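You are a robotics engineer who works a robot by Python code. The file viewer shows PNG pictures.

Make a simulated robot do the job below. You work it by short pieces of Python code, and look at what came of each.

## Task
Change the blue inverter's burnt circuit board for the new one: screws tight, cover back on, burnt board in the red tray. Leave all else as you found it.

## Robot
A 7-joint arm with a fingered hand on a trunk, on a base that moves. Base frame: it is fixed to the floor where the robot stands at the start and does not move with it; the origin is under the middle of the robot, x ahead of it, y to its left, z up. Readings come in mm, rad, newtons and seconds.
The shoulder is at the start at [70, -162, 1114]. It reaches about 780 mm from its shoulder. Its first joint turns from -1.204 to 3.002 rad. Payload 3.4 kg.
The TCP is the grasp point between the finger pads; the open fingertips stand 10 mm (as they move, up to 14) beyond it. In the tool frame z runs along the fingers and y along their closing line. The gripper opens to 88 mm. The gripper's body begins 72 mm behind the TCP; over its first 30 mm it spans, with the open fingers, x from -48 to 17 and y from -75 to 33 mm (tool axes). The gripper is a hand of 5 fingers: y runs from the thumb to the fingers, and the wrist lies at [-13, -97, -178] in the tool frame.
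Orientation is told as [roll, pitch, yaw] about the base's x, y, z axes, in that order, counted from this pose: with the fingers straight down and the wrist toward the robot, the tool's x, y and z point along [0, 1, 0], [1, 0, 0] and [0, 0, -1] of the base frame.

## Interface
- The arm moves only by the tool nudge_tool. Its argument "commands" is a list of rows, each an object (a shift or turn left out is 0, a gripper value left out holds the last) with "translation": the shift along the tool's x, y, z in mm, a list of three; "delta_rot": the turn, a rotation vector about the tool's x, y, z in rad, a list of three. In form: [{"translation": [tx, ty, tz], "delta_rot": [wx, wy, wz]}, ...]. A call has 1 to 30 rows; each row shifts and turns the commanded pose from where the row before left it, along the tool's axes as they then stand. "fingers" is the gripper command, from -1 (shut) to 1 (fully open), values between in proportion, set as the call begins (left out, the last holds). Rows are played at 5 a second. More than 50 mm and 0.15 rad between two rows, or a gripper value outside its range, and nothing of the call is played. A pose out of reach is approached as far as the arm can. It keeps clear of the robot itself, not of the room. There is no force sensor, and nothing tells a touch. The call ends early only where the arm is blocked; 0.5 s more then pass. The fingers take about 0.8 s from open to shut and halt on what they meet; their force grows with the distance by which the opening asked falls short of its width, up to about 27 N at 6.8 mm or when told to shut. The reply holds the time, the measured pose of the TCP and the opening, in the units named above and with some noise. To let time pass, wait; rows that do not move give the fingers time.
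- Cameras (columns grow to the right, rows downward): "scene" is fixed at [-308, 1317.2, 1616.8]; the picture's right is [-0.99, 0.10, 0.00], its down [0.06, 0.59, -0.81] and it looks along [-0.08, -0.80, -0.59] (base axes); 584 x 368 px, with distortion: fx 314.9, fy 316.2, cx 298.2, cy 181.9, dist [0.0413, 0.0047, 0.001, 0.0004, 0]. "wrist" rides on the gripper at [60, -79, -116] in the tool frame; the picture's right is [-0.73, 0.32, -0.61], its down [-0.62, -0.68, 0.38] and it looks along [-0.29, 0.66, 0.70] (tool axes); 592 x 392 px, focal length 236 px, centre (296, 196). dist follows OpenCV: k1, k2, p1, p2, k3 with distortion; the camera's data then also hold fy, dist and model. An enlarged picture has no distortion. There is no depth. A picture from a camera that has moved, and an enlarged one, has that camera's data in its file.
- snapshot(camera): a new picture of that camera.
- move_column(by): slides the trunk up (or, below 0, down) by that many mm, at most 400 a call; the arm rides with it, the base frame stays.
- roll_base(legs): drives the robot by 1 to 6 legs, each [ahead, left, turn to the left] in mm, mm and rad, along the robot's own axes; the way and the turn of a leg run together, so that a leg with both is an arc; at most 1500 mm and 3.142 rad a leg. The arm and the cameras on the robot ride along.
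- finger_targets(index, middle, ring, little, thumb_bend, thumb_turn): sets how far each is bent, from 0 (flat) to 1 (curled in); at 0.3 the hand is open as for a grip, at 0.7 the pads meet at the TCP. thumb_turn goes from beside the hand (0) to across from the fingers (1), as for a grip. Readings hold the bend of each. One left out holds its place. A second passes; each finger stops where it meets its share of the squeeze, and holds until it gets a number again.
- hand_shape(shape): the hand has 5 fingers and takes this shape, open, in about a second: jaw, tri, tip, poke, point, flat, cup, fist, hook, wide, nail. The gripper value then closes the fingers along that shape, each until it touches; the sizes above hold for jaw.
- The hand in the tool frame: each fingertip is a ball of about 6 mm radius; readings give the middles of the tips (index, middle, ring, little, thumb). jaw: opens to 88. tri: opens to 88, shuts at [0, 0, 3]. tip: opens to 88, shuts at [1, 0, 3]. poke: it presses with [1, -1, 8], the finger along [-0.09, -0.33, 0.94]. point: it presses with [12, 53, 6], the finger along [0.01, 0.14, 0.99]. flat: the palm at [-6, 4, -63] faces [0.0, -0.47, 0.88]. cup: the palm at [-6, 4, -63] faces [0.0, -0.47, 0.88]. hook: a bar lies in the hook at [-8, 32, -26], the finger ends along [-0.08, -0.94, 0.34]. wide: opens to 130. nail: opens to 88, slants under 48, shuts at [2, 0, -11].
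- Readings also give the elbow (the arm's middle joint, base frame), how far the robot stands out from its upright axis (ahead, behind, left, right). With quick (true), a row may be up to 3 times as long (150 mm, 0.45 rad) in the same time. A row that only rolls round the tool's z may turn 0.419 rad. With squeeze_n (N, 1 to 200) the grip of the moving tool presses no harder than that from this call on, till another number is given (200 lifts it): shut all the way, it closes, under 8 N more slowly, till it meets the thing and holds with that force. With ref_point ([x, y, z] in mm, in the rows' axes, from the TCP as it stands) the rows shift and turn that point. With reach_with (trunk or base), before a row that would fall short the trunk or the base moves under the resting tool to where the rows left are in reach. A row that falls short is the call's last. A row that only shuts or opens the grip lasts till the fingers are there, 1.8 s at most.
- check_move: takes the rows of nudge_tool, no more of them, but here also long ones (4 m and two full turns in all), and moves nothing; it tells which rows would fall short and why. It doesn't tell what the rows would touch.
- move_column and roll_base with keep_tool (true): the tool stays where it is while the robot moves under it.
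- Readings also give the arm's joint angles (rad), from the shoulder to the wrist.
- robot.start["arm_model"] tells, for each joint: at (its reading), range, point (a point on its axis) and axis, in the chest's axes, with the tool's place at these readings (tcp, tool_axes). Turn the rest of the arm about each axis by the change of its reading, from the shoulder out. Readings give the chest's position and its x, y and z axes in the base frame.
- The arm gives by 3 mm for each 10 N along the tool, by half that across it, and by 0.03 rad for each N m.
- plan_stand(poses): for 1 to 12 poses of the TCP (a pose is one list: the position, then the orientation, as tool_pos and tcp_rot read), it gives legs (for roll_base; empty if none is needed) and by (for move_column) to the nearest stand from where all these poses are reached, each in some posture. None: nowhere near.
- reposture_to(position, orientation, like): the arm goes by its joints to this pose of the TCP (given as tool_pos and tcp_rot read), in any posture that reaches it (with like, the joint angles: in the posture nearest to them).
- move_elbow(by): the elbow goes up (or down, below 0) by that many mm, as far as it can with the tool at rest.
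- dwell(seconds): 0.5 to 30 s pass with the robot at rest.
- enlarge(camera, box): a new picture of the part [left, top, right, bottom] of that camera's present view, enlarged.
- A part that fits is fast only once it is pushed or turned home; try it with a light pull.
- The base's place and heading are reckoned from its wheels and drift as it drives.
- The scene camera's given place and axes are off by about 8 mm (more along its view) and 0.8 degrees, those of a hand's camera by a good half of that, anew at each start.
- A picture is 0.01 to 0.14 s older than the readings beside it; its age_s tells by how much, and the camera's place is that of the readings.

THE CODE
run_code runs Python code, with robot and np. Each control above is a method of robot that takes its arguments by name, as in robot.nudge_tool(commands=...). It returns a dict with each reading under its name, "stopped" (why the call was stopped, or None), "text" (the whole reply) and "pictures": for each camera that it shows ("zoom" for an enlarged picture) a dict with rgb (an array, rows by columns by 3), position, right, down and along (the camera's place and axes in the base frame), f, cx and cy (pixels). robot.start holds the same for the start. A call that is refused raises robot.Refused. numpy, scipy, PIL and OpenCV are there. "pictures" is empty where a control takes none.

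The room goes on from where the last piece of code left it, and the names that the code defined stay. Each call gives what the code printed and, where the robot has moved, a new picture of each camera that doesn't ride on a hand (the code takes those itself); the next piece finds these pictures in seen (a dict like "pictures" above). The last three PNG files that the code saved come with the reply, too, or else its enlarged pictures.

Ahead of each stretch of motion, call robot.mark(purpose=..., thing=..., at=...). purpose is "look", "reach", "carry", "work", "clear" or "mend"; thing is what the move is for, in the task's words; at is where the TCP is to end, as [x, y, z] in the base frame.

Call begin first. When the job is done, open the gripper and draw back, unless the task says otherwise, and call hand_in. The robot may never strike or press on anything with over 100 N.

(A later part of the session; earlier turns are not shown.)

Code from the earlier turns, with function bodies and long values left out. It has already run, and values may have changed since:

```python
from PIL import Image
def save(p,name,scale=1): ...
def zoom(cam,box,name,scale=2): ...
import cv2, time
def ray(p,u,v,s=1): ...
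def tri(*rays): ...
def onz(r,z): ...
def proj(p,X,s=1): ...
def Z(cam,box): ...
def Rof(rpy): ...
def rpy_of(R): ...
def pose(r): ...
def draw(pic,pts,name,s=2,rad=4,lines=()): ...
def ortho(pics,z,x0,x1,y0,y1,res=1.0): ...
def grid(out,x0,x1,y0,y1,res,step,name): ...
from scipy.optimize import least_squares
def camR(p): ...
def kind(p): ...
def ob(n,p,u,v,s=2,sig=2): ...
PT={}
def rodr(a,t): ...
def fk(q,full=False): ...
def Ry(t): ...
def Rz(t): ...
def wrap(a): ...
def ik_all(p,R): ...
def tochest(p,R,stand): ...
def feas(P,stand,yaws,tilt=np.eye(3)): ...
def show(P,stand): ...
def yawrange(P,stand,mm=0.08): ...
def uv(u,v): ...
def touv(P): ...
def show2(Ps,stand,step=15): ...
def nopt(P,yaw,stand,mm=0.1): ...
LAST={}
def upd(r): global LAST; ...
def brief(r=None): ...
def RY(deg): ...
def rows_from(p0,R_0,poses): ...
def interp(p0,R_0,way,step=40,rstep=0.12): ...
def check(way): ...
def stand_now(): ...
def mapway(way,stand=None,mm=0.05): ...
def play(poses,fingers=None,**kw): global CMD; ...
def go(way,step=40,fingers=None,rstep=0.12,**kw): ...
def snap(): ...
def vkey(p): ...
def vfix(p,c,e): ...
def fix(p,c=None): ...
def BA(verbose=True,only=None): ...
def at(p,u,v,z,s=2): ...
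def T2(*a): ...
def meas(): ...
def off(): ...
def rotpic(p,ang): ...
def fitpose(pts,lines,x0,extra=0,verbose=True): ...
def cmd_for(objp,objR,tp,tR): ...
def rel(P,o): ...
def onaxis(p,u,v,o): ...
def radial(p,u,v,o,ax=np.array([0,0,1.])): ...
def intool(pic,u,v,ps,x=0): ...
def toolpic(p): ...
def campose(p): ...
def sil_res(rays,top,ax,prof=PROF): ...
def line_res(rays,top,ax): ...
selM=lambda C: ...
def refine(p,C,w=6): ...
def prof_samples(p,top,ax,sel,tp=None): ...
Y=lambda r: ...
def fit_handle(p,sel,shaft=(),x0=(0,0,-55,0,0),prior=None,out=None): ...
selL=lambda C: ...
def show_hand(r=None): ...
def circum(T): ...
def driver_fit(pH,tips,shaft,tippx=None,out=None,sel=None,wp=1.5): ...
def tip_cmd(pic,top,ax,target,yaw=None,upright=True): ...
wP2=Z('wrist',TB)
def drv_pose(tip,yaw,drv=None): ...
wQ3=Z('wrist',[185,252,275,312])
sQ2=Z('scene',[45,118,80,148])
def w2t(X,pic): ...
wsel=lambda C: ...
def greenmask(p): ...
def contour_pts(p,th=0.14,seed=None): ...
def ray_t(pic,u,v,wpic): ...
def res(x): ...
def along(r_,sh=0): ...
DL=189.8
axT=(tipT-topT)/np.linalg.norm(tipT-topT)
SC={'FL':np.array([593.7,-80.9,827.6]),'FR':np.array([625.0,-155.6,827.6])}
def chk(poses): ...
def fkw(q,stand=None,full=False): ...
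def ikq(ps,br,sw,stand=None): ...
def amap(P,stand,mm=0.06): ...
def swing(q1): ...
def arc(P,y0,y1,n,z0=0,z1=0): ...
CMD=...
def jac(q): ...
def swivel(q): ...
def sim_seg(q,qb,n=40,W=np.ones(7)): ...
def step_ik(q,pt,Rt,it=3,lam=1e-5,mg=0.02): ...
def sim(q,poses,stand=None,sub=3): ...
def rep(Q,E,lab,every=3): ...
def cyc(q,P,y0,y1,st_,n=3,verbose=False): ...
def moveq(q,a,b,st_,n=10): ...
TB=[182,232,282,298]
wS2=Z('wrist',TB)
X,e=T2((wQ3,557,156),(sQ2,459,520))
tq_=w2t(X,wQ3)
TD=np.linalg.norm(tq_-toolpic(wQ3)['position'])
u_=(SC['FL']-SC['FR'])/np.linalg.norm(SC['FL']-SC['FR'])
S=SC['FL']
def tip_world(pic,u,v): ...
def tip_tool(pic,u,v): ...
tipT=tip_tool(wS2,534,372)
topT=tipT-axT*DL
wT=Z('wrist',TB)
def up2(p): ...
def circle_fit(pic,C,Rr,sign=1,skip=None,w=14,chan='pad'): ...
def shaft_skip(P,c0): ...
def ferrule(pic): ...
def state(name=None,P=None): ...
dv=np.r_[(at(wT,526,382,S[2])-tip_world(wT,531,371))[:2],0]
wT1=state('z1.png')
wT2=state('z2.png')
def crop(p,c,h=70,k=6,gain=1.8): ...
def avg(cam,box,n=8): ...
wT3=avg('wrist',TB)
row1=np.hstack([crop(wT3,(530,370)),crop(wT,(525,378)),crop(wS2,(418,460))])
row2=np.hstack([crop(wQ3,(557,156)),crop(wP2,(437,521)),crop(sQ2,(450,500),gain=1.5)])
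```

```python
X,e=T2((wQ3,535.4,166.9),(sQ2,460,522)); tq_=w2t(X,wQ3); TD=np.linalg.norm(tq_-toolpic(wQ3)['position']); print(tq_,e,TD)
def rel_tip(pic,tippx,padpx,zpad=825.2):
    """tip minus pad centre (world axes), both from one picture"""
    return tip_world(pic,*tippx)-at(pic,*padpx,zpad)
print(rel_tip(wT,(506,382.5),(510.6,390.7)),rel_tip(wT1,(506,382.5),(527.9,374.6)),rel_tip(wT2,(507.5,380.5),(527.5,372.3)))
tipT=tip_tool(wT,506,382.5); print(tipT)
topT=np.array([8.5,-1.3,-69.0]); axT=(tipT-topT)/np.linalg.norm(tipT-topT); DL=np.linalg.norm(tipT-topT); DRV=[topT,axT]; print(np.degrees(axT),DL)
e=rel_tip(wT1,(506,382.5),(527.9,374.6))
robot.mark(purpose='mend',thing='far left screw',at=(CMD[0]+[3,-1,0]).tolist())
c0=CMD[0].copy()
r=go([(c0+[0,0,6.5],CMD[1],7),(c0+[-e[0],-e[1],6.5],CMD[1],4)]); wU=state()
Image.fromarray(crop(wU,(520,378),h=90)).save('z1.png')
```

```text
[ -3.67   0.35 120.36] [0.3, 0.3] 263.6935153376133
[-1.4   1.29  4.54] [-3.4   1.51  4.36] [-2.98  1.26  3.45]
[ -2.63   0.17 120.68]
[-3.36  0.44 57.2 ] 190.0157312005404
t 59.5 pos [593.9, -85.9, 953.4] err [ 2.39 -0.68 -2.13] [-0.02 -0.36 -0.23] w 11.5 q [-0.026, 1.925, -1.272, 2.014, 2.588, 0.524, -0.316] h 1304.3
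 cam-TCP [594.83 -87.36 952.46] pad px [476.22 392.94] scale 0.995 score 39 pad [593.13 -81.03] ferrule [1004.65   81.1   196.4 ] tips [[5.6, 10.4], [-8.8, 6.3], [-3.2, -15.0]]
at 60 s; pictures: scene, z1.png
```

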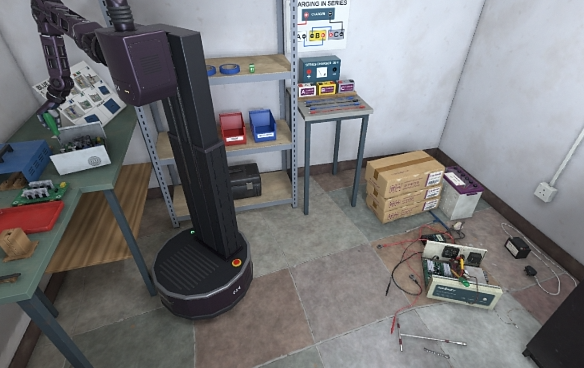

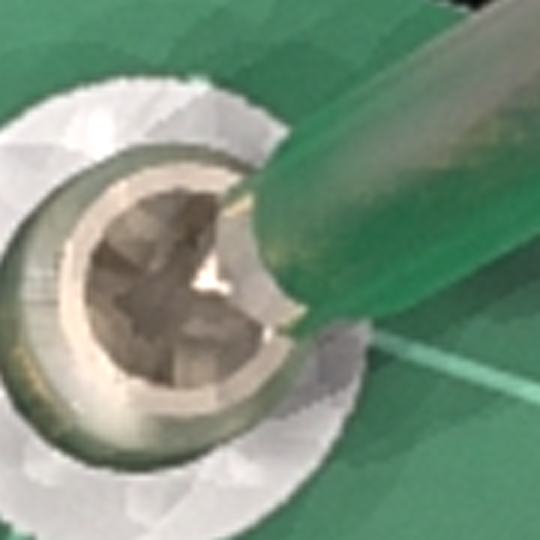

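```python
e=rel_tip(wU,(504.5,385),(476.2,392.9)); print(e)
robot.mark(purpose='work',thing='far left screw',at=(CMD[0]-[0,0,8]).tolist())
c0=CMD[0].copy()
r=go([(c0+[-e[0],-e[1],-2],CMD[1],2),(c0+[-e[0],-e[1],-7.5],CMD[1],2)]); wV=state('z2.png')
Image.fromarray(crop(avg('wrist',TB,4),(520,378),h=90)).save('z1.png')
```

```text
[-0.25 -0.72  6.62]
t 60.7 pos [593.5, -83.4, 947.2] err [ 1.74  1.1  -0.83] [ 0.15 -0.33 -0.23] w 11.7 q [-0.033, 1.908, -1.264, 2.002, 2.592, 0.527, -0.325] h 1304.5
 cam-TCP [594.85 -84.51 947.62] pad px [513.06 397.27] scale 0.995 score 39 pad [593.15 -80.2 ] ferrule [1014.63   89.58  197.22] tips [[4.0, 11.2], [-8.8, 6.3], [-3.2, -15.0]]
at 61 s; pictures: scene, z2.png, z1.png
```

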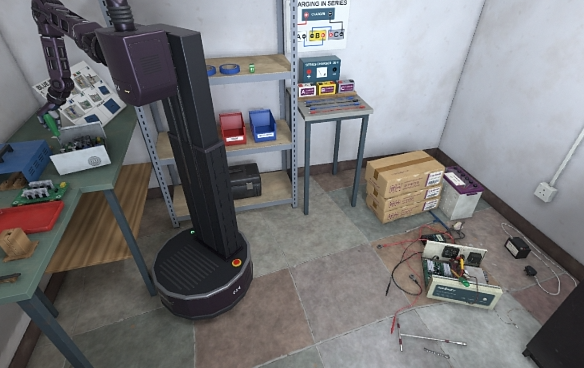

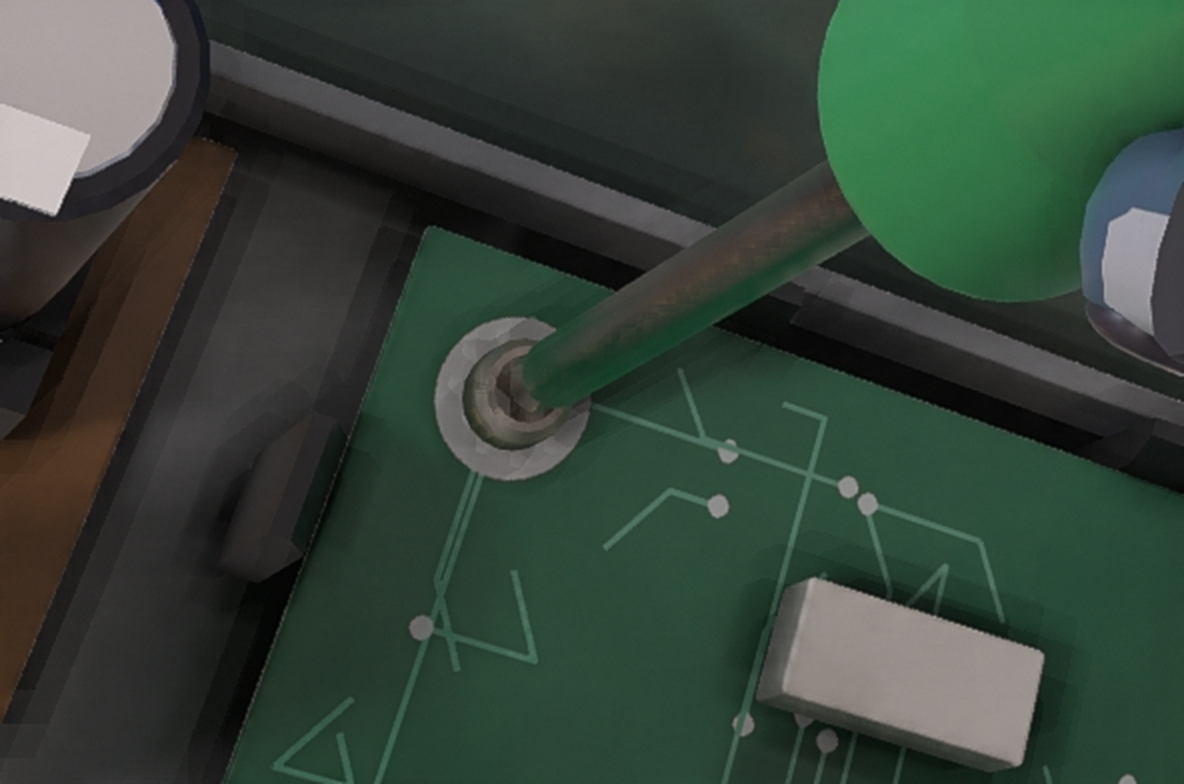

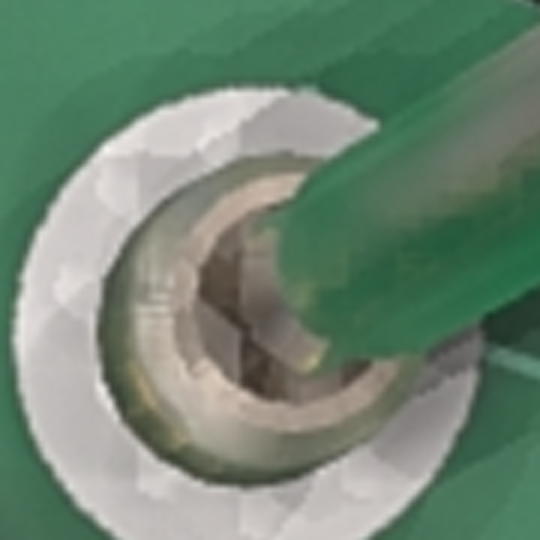

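```python
tipT=tip_tool(wV,512,393); print(tipT)
def turn_poses(deg,dz=0,step=7.5,pre=0):
    T=CMD[0]+CMD[1]@tipT; n=max(1,int(np.ceil(abs(deg)/step-1e-6))); out=[]
    for k in range(1,n+1):
        M=Rz(np.radians(deg*k/n)); out.append((T+M@(CMD[0]-T)+[0,0,pre+dz*k/n],M@CMD[1]))
    return out
def yawnow(): return np.degrees(rpy_of(CMD[1])[2])
r=play([(CMD[0]+[0,0,-1.2],CMD[1])]+turn_poses(25,step=5,pre=-1.2)); show_hand()
wW=state('z2.png')
Image.fromarray(np.hstack([crop(wV,(520,385),h=90),crop(avg('wrist',TB,4),(520,385),h=90)])).save('z1.png')
```

```text
[ -3.56  -0.31 120.63]
t 62.3 pos [595.1, -81.9, 948.3] err [1.62 0.89 1.47] [ 0.55 -0.54  0.03] w 11.3 q [0.211, 1.881, -1.452, 1.829, 1.634, 0.318, 0.185] h 1304.8
 bend [0.66, 0.7, 0.7, 0.7, 0.62, 1.0] tips [[4.0, 11.2, 2.5], [-8.8, 6.3, 2.9], [-24.2, 5.2, -0.1], [-36.1, 6.8, -10.6], [-3.3, -16.5, 1.5]] w 11.3
 cam-TCP [596.89 -82.73 947.43] pad px [504.91 408.97] scale 0.990 score 39 pad [593.18 -79.56] ferrule [1010.53   96.07  194.06] tips [[4.0, 11.2], [-8.8, 6.3], [-3.3, -16.5]]
at 62 s; pictures: scene, z2.png, z1.png
```

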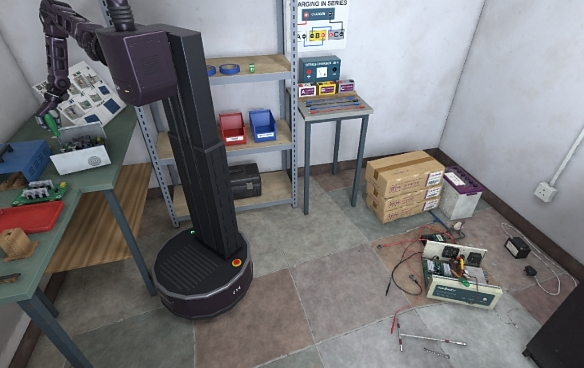

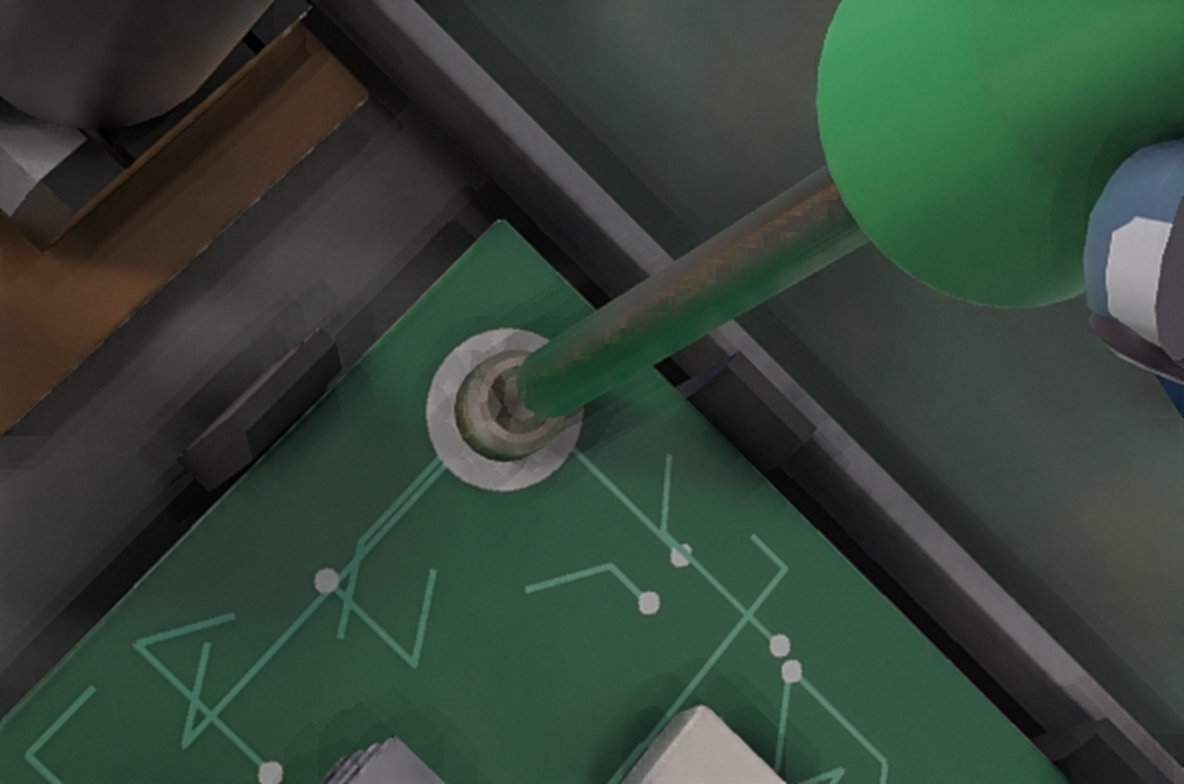

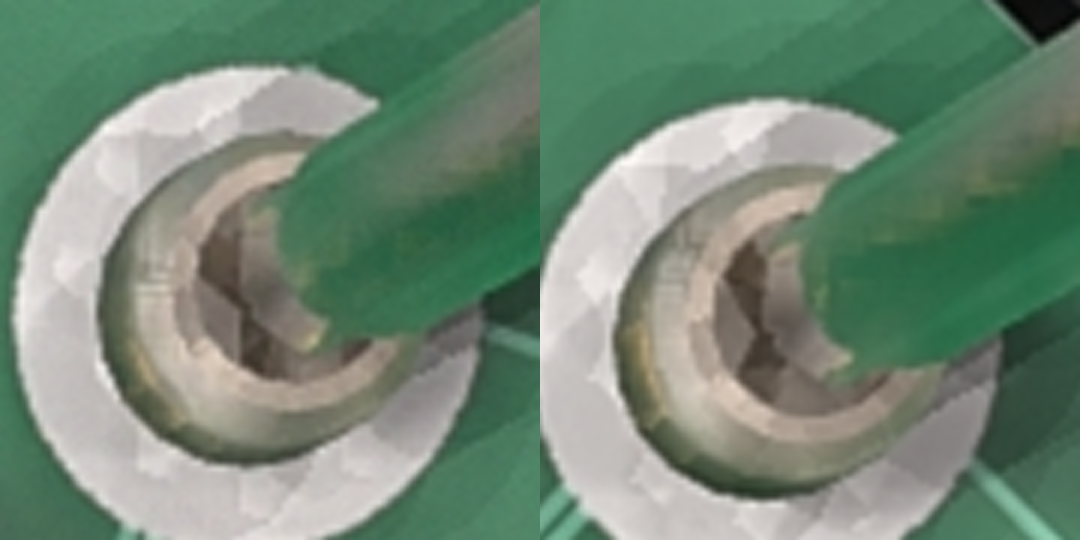

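```python
r=play(turn_poses(45,step=5)); show_hand()
wX=state('z2.png')
Image.fromarray(np.hstack([crop(wW,(520,395),h=90),crop(avg('wrist',TB,4),(520,395),h=90)])).save('z1.png')
```

```text
t 64.4 pos [594.6, -78.6, 948.1] err [ 0.38 -0.04  1.27] [ 0.3  -0.32  0.13] w 11.7 q [-0.241, 1.827, -1.023, 1.496, 0.412, 0.703, 0.817] h 1304.8
 bend [0.66, 0.7, 0.7, 0.7, 0.61, 1.0] tips [[4.0, 11.2, 2.5], [-8.8, 6.3, 2.9], [-24.2, 5.2, -0.1], [-36.1, 6.8, -10.6], [-4.7, -15.6, 2.1]] w 11.7
 cam-TCP [597.5  -78.03 947.23] pad px [507.25 403.86] scale 0.990 score 40 pad [593.55 -79.11] ferrule [1017.62   90.85  198.46] tips [[4.0, 11.2], [-8.8, 6.3], [-4.7, -15.6]]
at 64 s; pictures: scene, z2.png, z1.png
```

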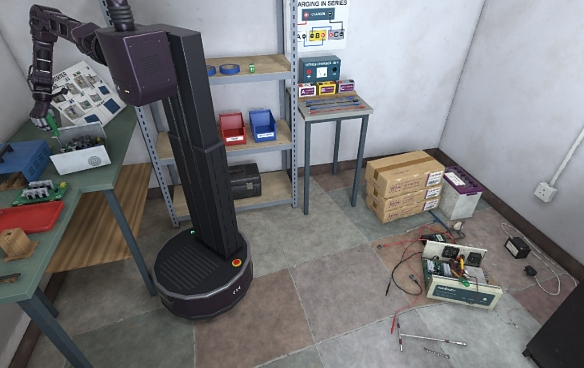

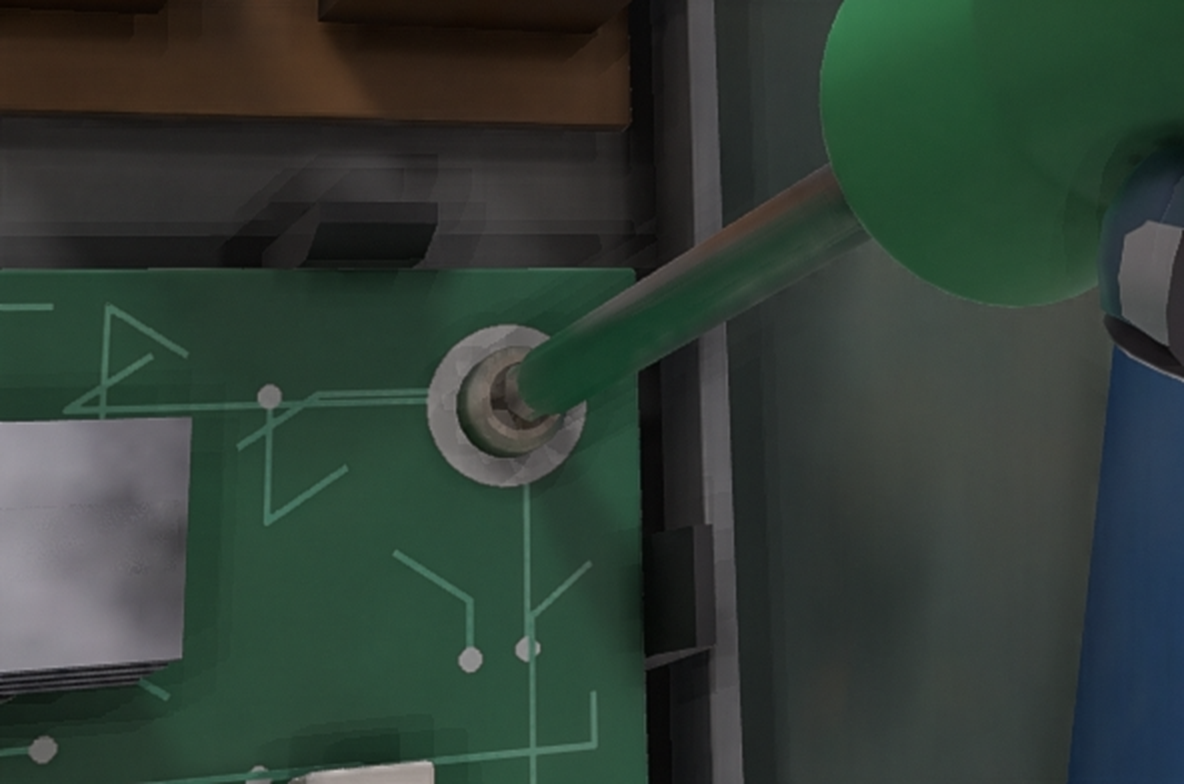

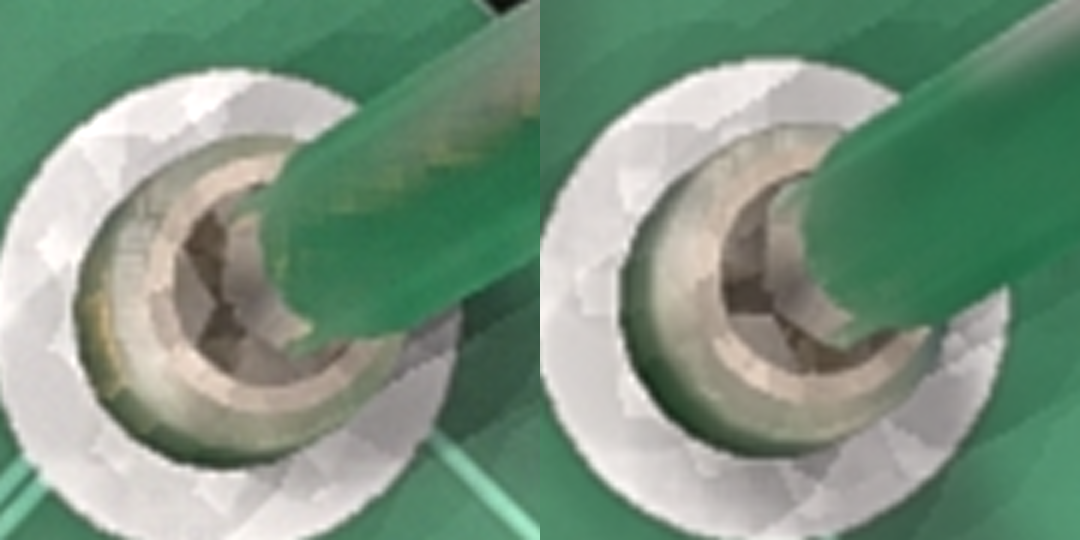

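```python
r=play(turn_poses(31,step=3)); show_hand()
wY=state(); c1=crop(avg('wrist',TB,4),(520,395),h=90)
r=play(turn_poses(20,step=3)); show_hand()
wY2=state('z2.png')
Image.fromarray(np.hstack([c1,crop(avg('wrist',TB,4),(520,395),h=90)])).save('z1.png'); print(yawnow())
```

```text
t 67.2 pos [594.8, -75.3, 947.1] err [1.98 0.61 0.27] [ 0.13 -0.16  0.07] w 11.6 q [-0.394, 1.723, -0.658, 1.297, -0.183, 1.004, 0.885] h 1304.8
 bend [0.66, 0.7, 0.7, 0.7, 0.61, 1.0] tips [[3.3, 9.9, 3.4], [-8.8, 6.3, 2.9], [-24.2, 5.2, -0.1], [-36.1, 6.8, -10.6], [-4.7, -15.6, 2.1]] w 11.6
 cam-TCP [596.5  -75.98 948.17] pad px [500.   402.59] scale 0.995 score 39 pad [593.11 -79.72] ferrule [1008.5    96.06  193.17] tips [[3.3, 9.9], [-8.8, 6.3], [-4.7, -15.6]]
t 68.8 pos [594.0, -73.9, 947.9] err [2.75 0.85 1.07] [-0.21 -0.45 -0.34] w 11.2 q [-0.387, 1.595, -0.391, 1.234, -0.644, 1.234, 0.916] h 1304.8
 bend [0.66, 0.7, 0.7, 0.7, 0.61, 1.0] tips [[3.5, 10.2, 2.7], [-8.8, 6.3, 2.9], [-24.2, 5.2, -0.1], [-36.1, 6.8, -10.6], [-4.7, -15.6, 2.1]] w 11.2
 cam-TCP [594.31 -72.79 947.95] pad px [505.05 392.62] scale 0.990 score 40 pad [592.19 -77.64] ferrule [1012.84   89.86  194.81] tips [[3.5, 10.2], [-8.8, 6.3], [-4.7, -15.6]]
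131.03153168852134
at 69 s; pictures: scene, z2.png, z1.png
```

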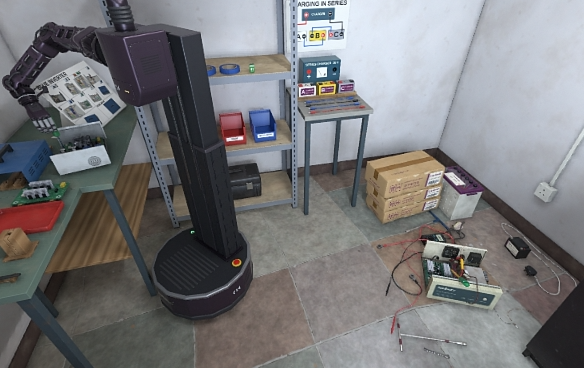

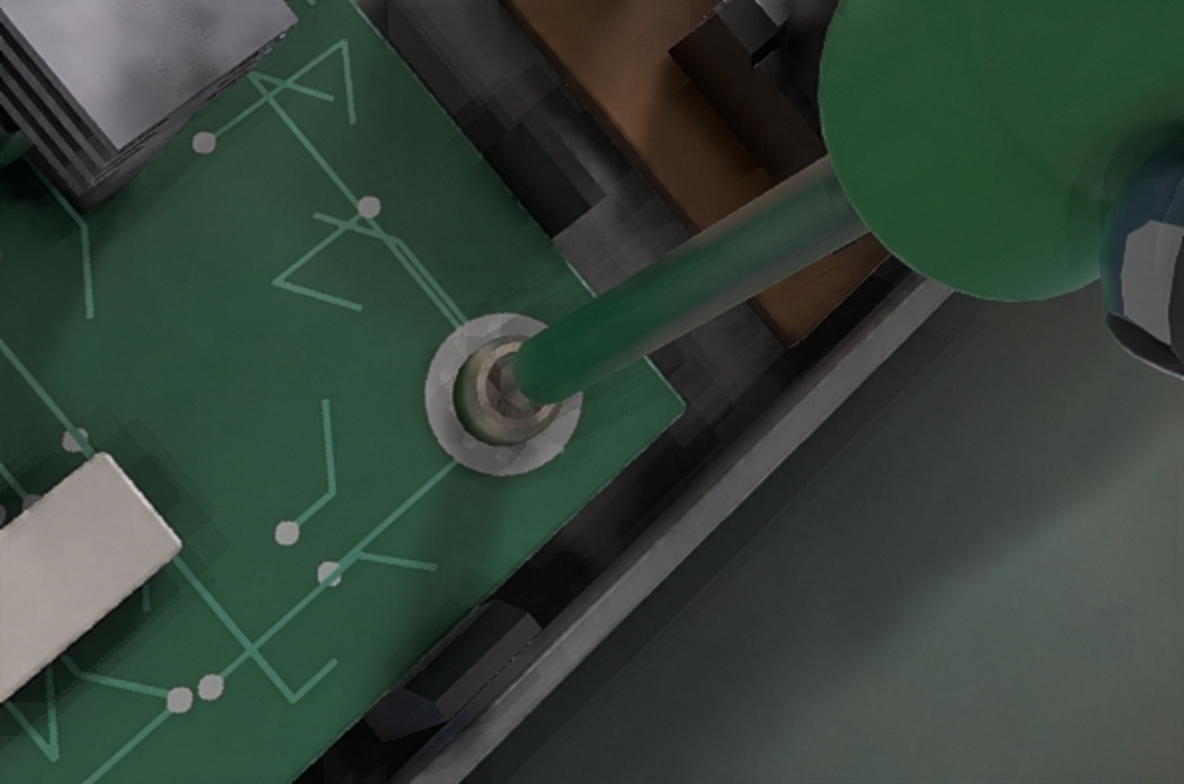

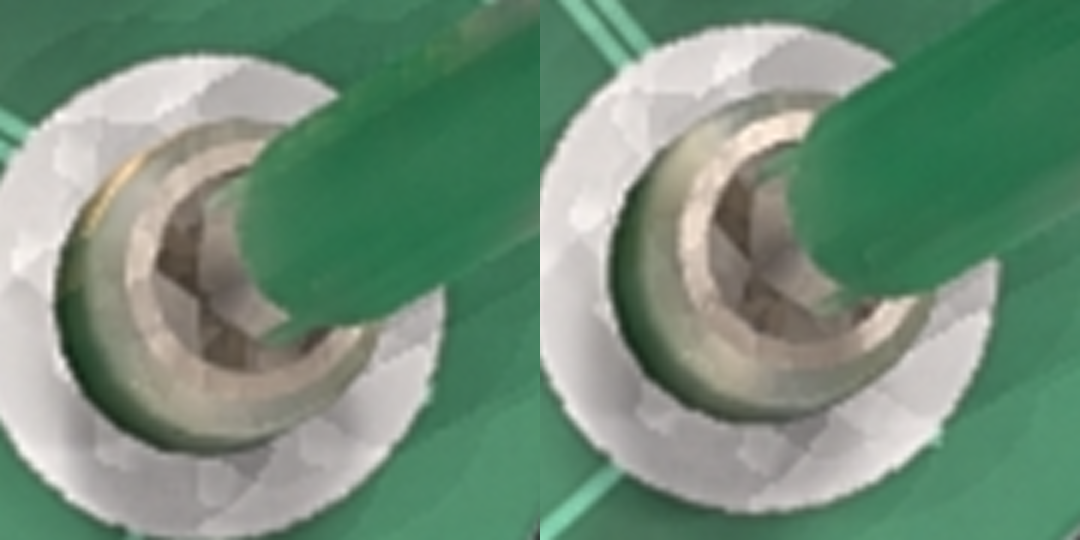

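```python
chk(turn_poses(160,step=7.5))
r=play(turn_poses(35,step=4)); show_hand()
wY3=state('z2.png')
Image.fromarray(np.hstack([crop(wY2,(520,395),h=90),crop(avg('wrist',TB,4),(520,395),h=90)])).save('z1.png'); print(yawnow())
```

```text
every row is in reach
t 71.0 pos [590.9, -73.2, 948.0] err [2.98 1.02 1.17] [-0.04 -0.75 -0.04] w 10.3 q [1.443, 1.48, -2.14, 1.258, -0.97, 1.438, 0.627] h 1302.7
 bend [0.66, 0.7, 0.7, 0.7, 0.62, 1.0] tips [[5.5, 11.3, 2.5], [-8.8, 6.3, 2.9], [-24.2, 5.2, -0.1], [-36.1, 6.8, -10.6], [-4.7, -15.6, 2.1]] w 10.3
 cam-TCP [591.64 -73.4  946.82] pad px [491.93 376.67] scale 0.995 score 40 pad [592.94 -80.71] ferrule [1006.04   77.21  195.41] tips [[5.5, 11.3], [-8.8, 6.3], [-4.7, -15.6]]
166.03153168852137
at 71 s; pictures: scene, z2.png, z1.png
```

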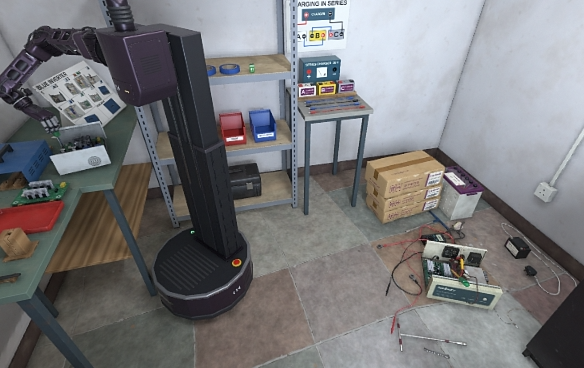

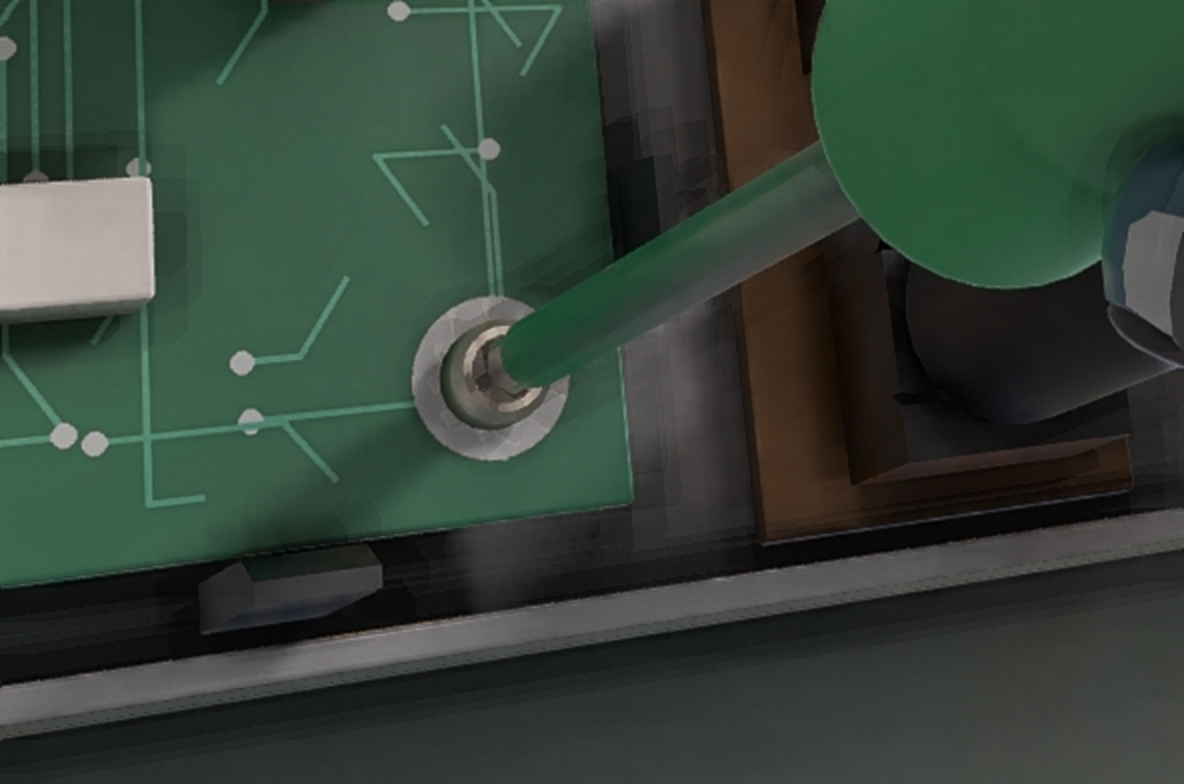

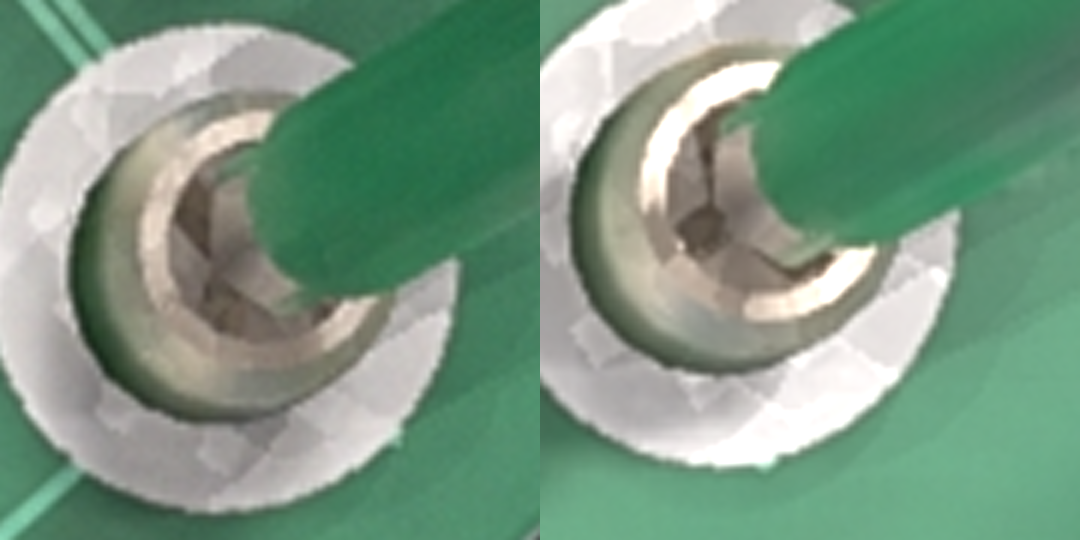

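```python
up=[(CMD[0]+[0,0,16],CMD[1])]
for d_ in (-124,-170,-214):
    ps=up+turn_poses(d_,step=8,pre=16); print(d_,end=' '); chk(ps)
Q,E=sim(LAST['joint angles'],ps); rep(Q,E,np.r_[166,np.linspace(166,-48,len(ps))[1:]],2)
```

```text
-124 would fall short: row 1 (row 1: joint 3, 6 at its end (1 is at the shoulder); short by 8.0 mm and 0.0 rad; another posture of the arm reaches the last pose; with reach_with the robot looks for a place from which the rows are in reach)
-170 would fall short: row 1 (row 1: joint 3, 6 at its end (1 is at the shoulder); short by 8.0 mm and 0.0 rad; another posture of the arm reaches the last pose; with reach_with the robot looks for a place from which the rows are in reach)
-214 would fall short: row 1 (row 1: joint 3, 6 at its end (1 is at the shoulder); short by 8.0 mm and 0.0 rad; another posture of the arm reaches the last pose; with reach_with the robot looks for a place from which the rows are in reach)
   166 [ 1.78  1.44 -2.55  1.27 -0.89  1.39  0.61] sw -130 m 0.02 dq 0.08 e 15.6
   150 [ 1.85  1.52 -2.55  1.25 -0.83  1.39  0.78] sw -125 m 0.02 dq 0.10 e 4.1
   134 [ 1.9   1.62 -2.52  1.26 -0.81  1.35  0.98] sw -120 m 0.05 dq 0.11 e 0.0
   118 [ 1.92  1.73 -2.45  1.3  -0.82  1.27  1.2 ] sw -115 m 0.11 dq 0.11 e 0.0
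   103 [ 1.89  1.84 -2.37  1.38 -0.86  1.15  1.43] sw -110 m 0.20 dq 0.12 e 0.0
    87 [ 1.84  1.93 -2.29  1.48 -0.9   0.99  1.67] sw -108 m 0.27 dq 0.13 e 0.0
    71 [ 1.76  2.01 -2.23  1.59 -0.96  0.79  1.93] sw -109 m 0.33 dq 0.15 e 0.0
    55 [ 1.63  2.05 -2.18  1.72 -1.06  0.55  2.26] sw -113 m 0.38 dq 0.21 e 0.0
    39 [ 1.32  2.01 -2.07  1.84 -1.27  0.23  2.75] sw -126 m 0.25 dq 0.71 e 0.0
    23 [ 0.33  1.94 -1.51  1.95 -0.85 -0.29  2.82] sw -155 m 0.18 dq 0.24 e 0.0
     7 [ 0.11  1.94 -1.34  2.05 -0.42 -0.5   2.7 ] sw -159 m 0.30 dq 0.17 e 0.0
    -8 [ 0.01  1.94 -1.23  2.12 -0.08 -0.68  2.66] sw -158 m 0.34 dq 0.15 e 0.0
   -24 [-0.02  1.91 -1.12  2.16  0.22 -0.85  2.65] sw -153 m 0.35 dq 0.14 e 0.0
   -40 [-0.01  1.86 -1.03  2.17  0.48 -1.02  2.68] sw -145 m 0.32 dq 0.12 e 0.0
at 71 s; pictures: scene
```

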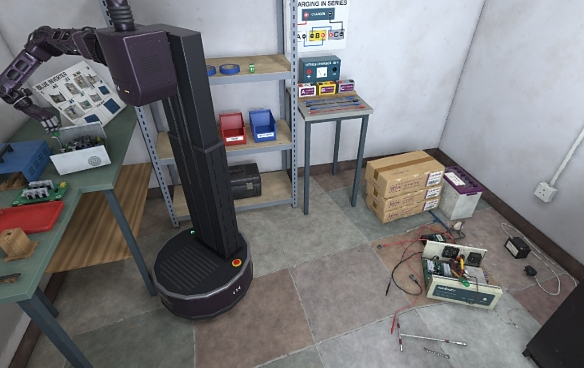

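```python
def turn_path(deg,zs,step=8):
    """turn about the tip; zs: list of (fraction, dz)"""
    T=CMD[0]+CMD[1]@tipT; n=max(1,int(np.ceil(abs(deg)/step-1e-6))); out=[]; zs=np.array(zs,float)
    for k in range(1,n+1):
        M=Rz(np.radians(deg*k/n)); out.append((T+M@(CMD[0]-T)+[0,0,np.interp(k/n,zs[:,0],zs[:,1])],M@CMD[1]))
    return out
ps=[(CMD[0]+[0,0,6],CMD[1])]+turn_path(-214,[(0,6),(0.15,20),(0.85,20),(1,15)],step=7.7)
print(len(ps)); chk(ps)
r=play(ps); show_hand()
wZ=state('z2.png')
Image.fromarray(crop(avg('wrist',TB,4),(490,400),h=110)).save('z1.png'); print(yawnow(),swivel(r['joint angles']))
```

```text
29
every row is in reach
t 77.4 pos [588.8, -86.0, 959.6] err [ 2.47 -1.17 -2.23] [ 0.02 -0.56  0.01] w 10.0 q [0.559, 1.766, -1.436, 2.157, 0.572, -1.203, 2.585] h 1304.0
 bend [0.66, 0.7, 0.7, 0.7, 0.62, 1.0] tips [[5.5, 11.3, 2.5], [-8.8, 6.3, 2.9], [-24.2, 5.2, -0.1], [-36.1, 6.8, -10.6], [-2.9, -15.0, 1.3]] w 10.0
 cam-TCP [589.48 -85.94 959.61] pad px [465.84 412.33] scale 0.990 score 38 pad [594.04 -81.57] ferrule [1000.6    75.16  198.57] tips [[5.5, 11.3], [-8.8, 6.3], [-2.9, -15.0]]
-47.96846831147865 -131.9362114754128
at 77 s; pictures: scene, z2.png, z1.png
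```

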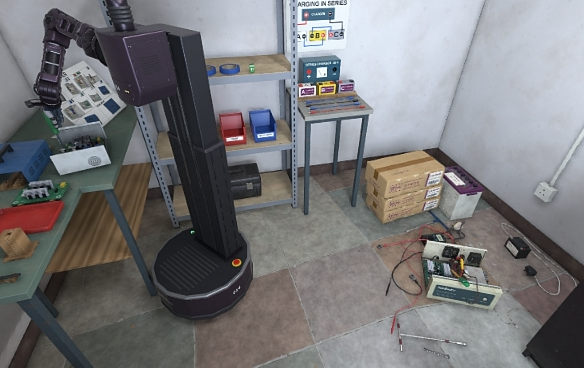

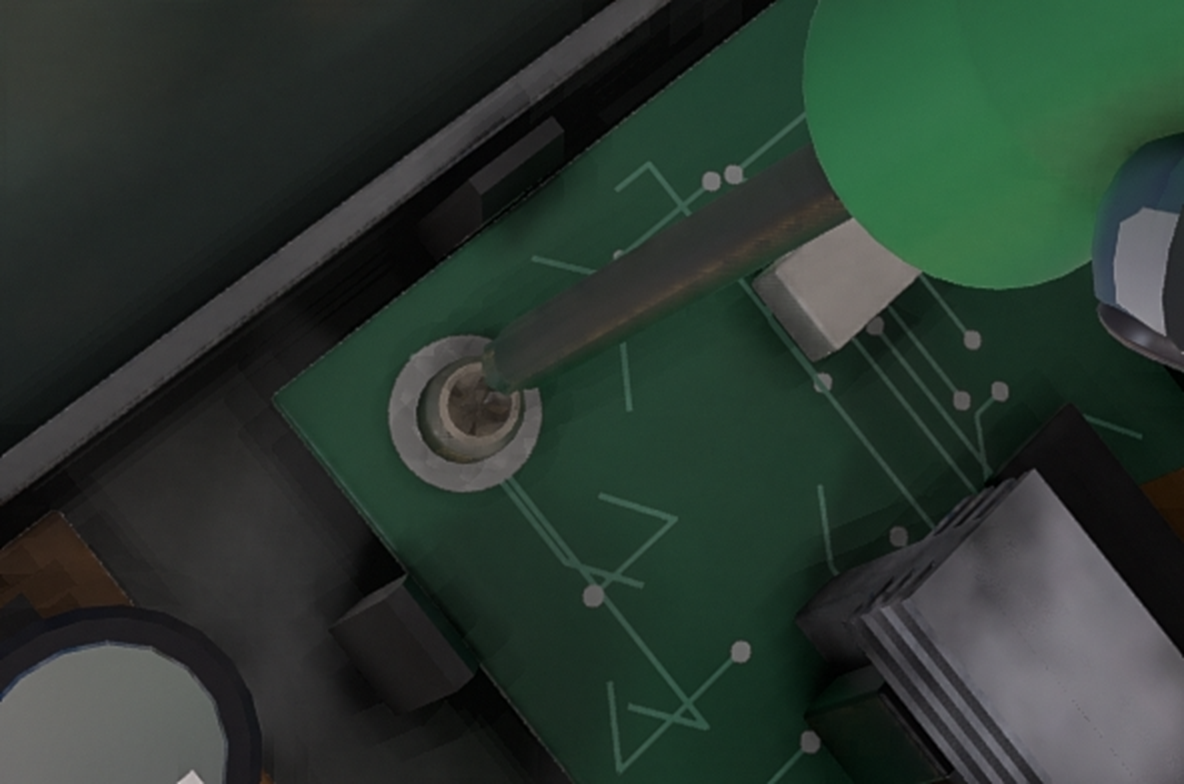

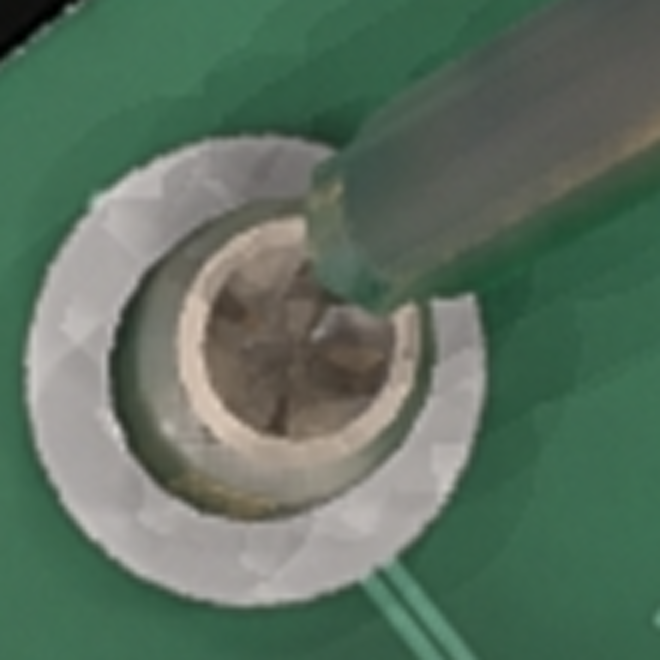

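```python
tipT=tip_tool(wZ,485,379); e=rel_tip(wZ,(485,379),(465.8,412.3)); print(tipT,e)
r=go([(CMD[0]+[-e[0],-e[1],6.5-e[2]],CMD[1],3)]); wa1=state()
def tipcrop(ps,c=(495,390),name='z1.png',h=90): Image.fromarray(np.hstack([crop(p,c,h=h) for p in ps])).save(name)
tipcrop([avg('wrist',TB,4)])
```

```text
[ -1.02  -0.37 121.27] [ 0.87  2.31 13.44]
t 78.3 pos [587.9, -86.6, 951.9] err [ 2.44  0.54 -2.99] [-0.02 -0.59  0.06] w 10.0 q [0.55, 1.754, -1.45, 2.143, 0.555, -1.192, 2.601] h 1304.1
 cam-TCP [588.14 -86.99 952.52] pad px [464.2  398.03] scale 0.995 score 39 pad [593.32 -80.22] ferrule [1000.4    74.88  198.61] tips [[5.5, 11.3], [-8.8, 6.3], [-2.9, -15.0]]
at 78 s; pictures: scene, z1.png
```

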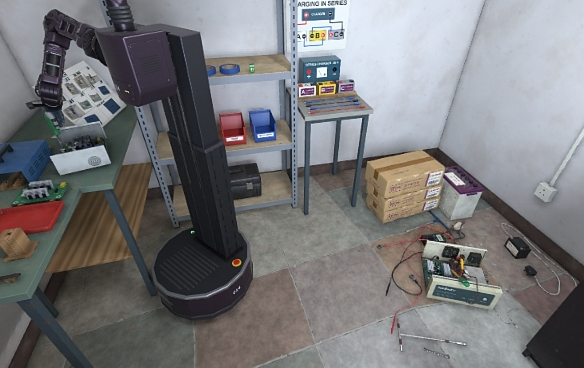

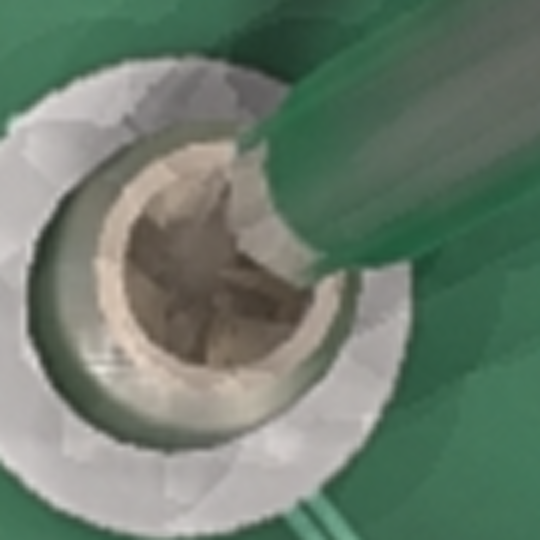

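```python
e=rel_tip(wa1,(485.5,380.5),(464.2,398.0)); print(e)
c0=CMD[0].copy()
r=go([(c0+[-e[0],-e[1],-1],CMD[1],2),(c0+[-e[0],-e[1],-7],CMD[1],2)]); wa2=state(); a2=avg('wrist',TB,4)
r=go([(CMD[0]+[0,0,-4.5],CMD[1],2)]); wa3=state(); a3=avg('wrist',TB,4); print(CMD[0])
tipcrop([a2,a3])
```

```text
[0.21 0.04 6.36]
t 79.3 pos [586.2, -86.4, 947.7] err [ 0.96  0.78 -0.19] [ 0.06 -0.68  0.23] w 10.0 q [0.543, 1.74, -1.457, 2.131, 0.543, -1.187, 2.611] h 1304.5
 cam-TCP [586.78 -87.23 947.5 ] pad px [482.44 380.31] scale 0.995 score 38 pad [592.29 -80.49] ferrule [1001.17   75.07  198.5 ] tips [[5.5, 11.3], [-8.8, 6.3], [-2.9, -15.0]]
t 80.3 pos [587.1, -86.5, 947.3] err [1.86 0.68 3.91] [ 0.14 -0.68  0.12] w 10.3 q [0.543, 1.737, -1.457, 2.122, 0.545, -1.182, 2.609] h 1303.7
 cam-TCP [587.18 -87.19 946.9 ] pad px [488.8  382.41] scale 0.995 score 38 pad [592.42 -80.57] ferrule [1008.66   74.95  199.86] tips [[4.3, 9.9], [-8.8, 6.3], [-2.9, -15.0]]
[585.24 -87.18 943.39]
at 80 s; pictures: scene, z1.png
```

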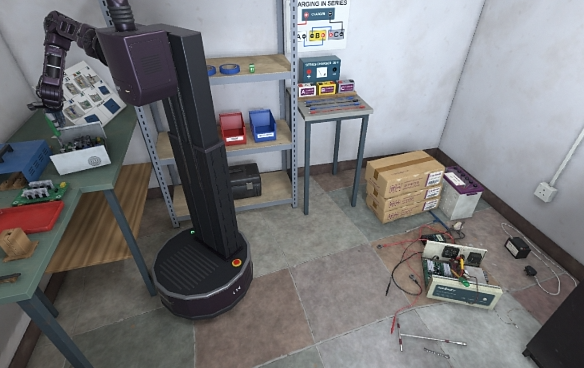

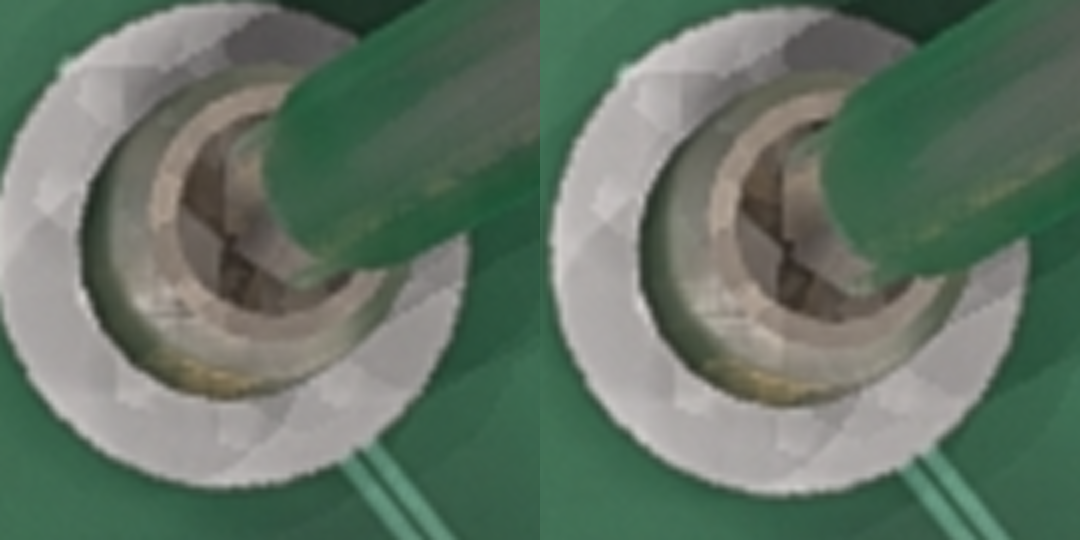

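```python
r=play(turn_poses(50,step=5)); show_hand()
wa4=state('z2.png'); a4=avg('wrist',TB,4); tipcrop([a3,a4])
```

```text
t 82.8 pos [593.2, -87.1, 948.0] err [1.18 0.93 4.61] [ 0.17 -0.63  0.2 ] w 10.6 q [0.478, 1.874, -1.613, 2.025, -0.18, -0.539, 2.433] h 1303.6
 bend [0.67, 0.7, 0.7, 0.7, 0.62, 1.0] tips [[4.3, 9.9, 3.4], [-8.9, 6.0, 1.7], [-24.2, 5.2, -0.1], [-36.1, 6.8, -10.6], [-2.9, -15.0, 1.3]] w 10.6
 cam-TCP [594.98 -88.48 946.19] pad px [470.4  380.19] scale 0.995 score 39 pad [593.23 -79.8 ] ferrule [997.55  74.14 198.1 ] tips [[4.3, 9.9], [-8.9, 6.0], [-2.9, -15.0]]
at 83 s; pictures: scene, z2.png, z1.png
```

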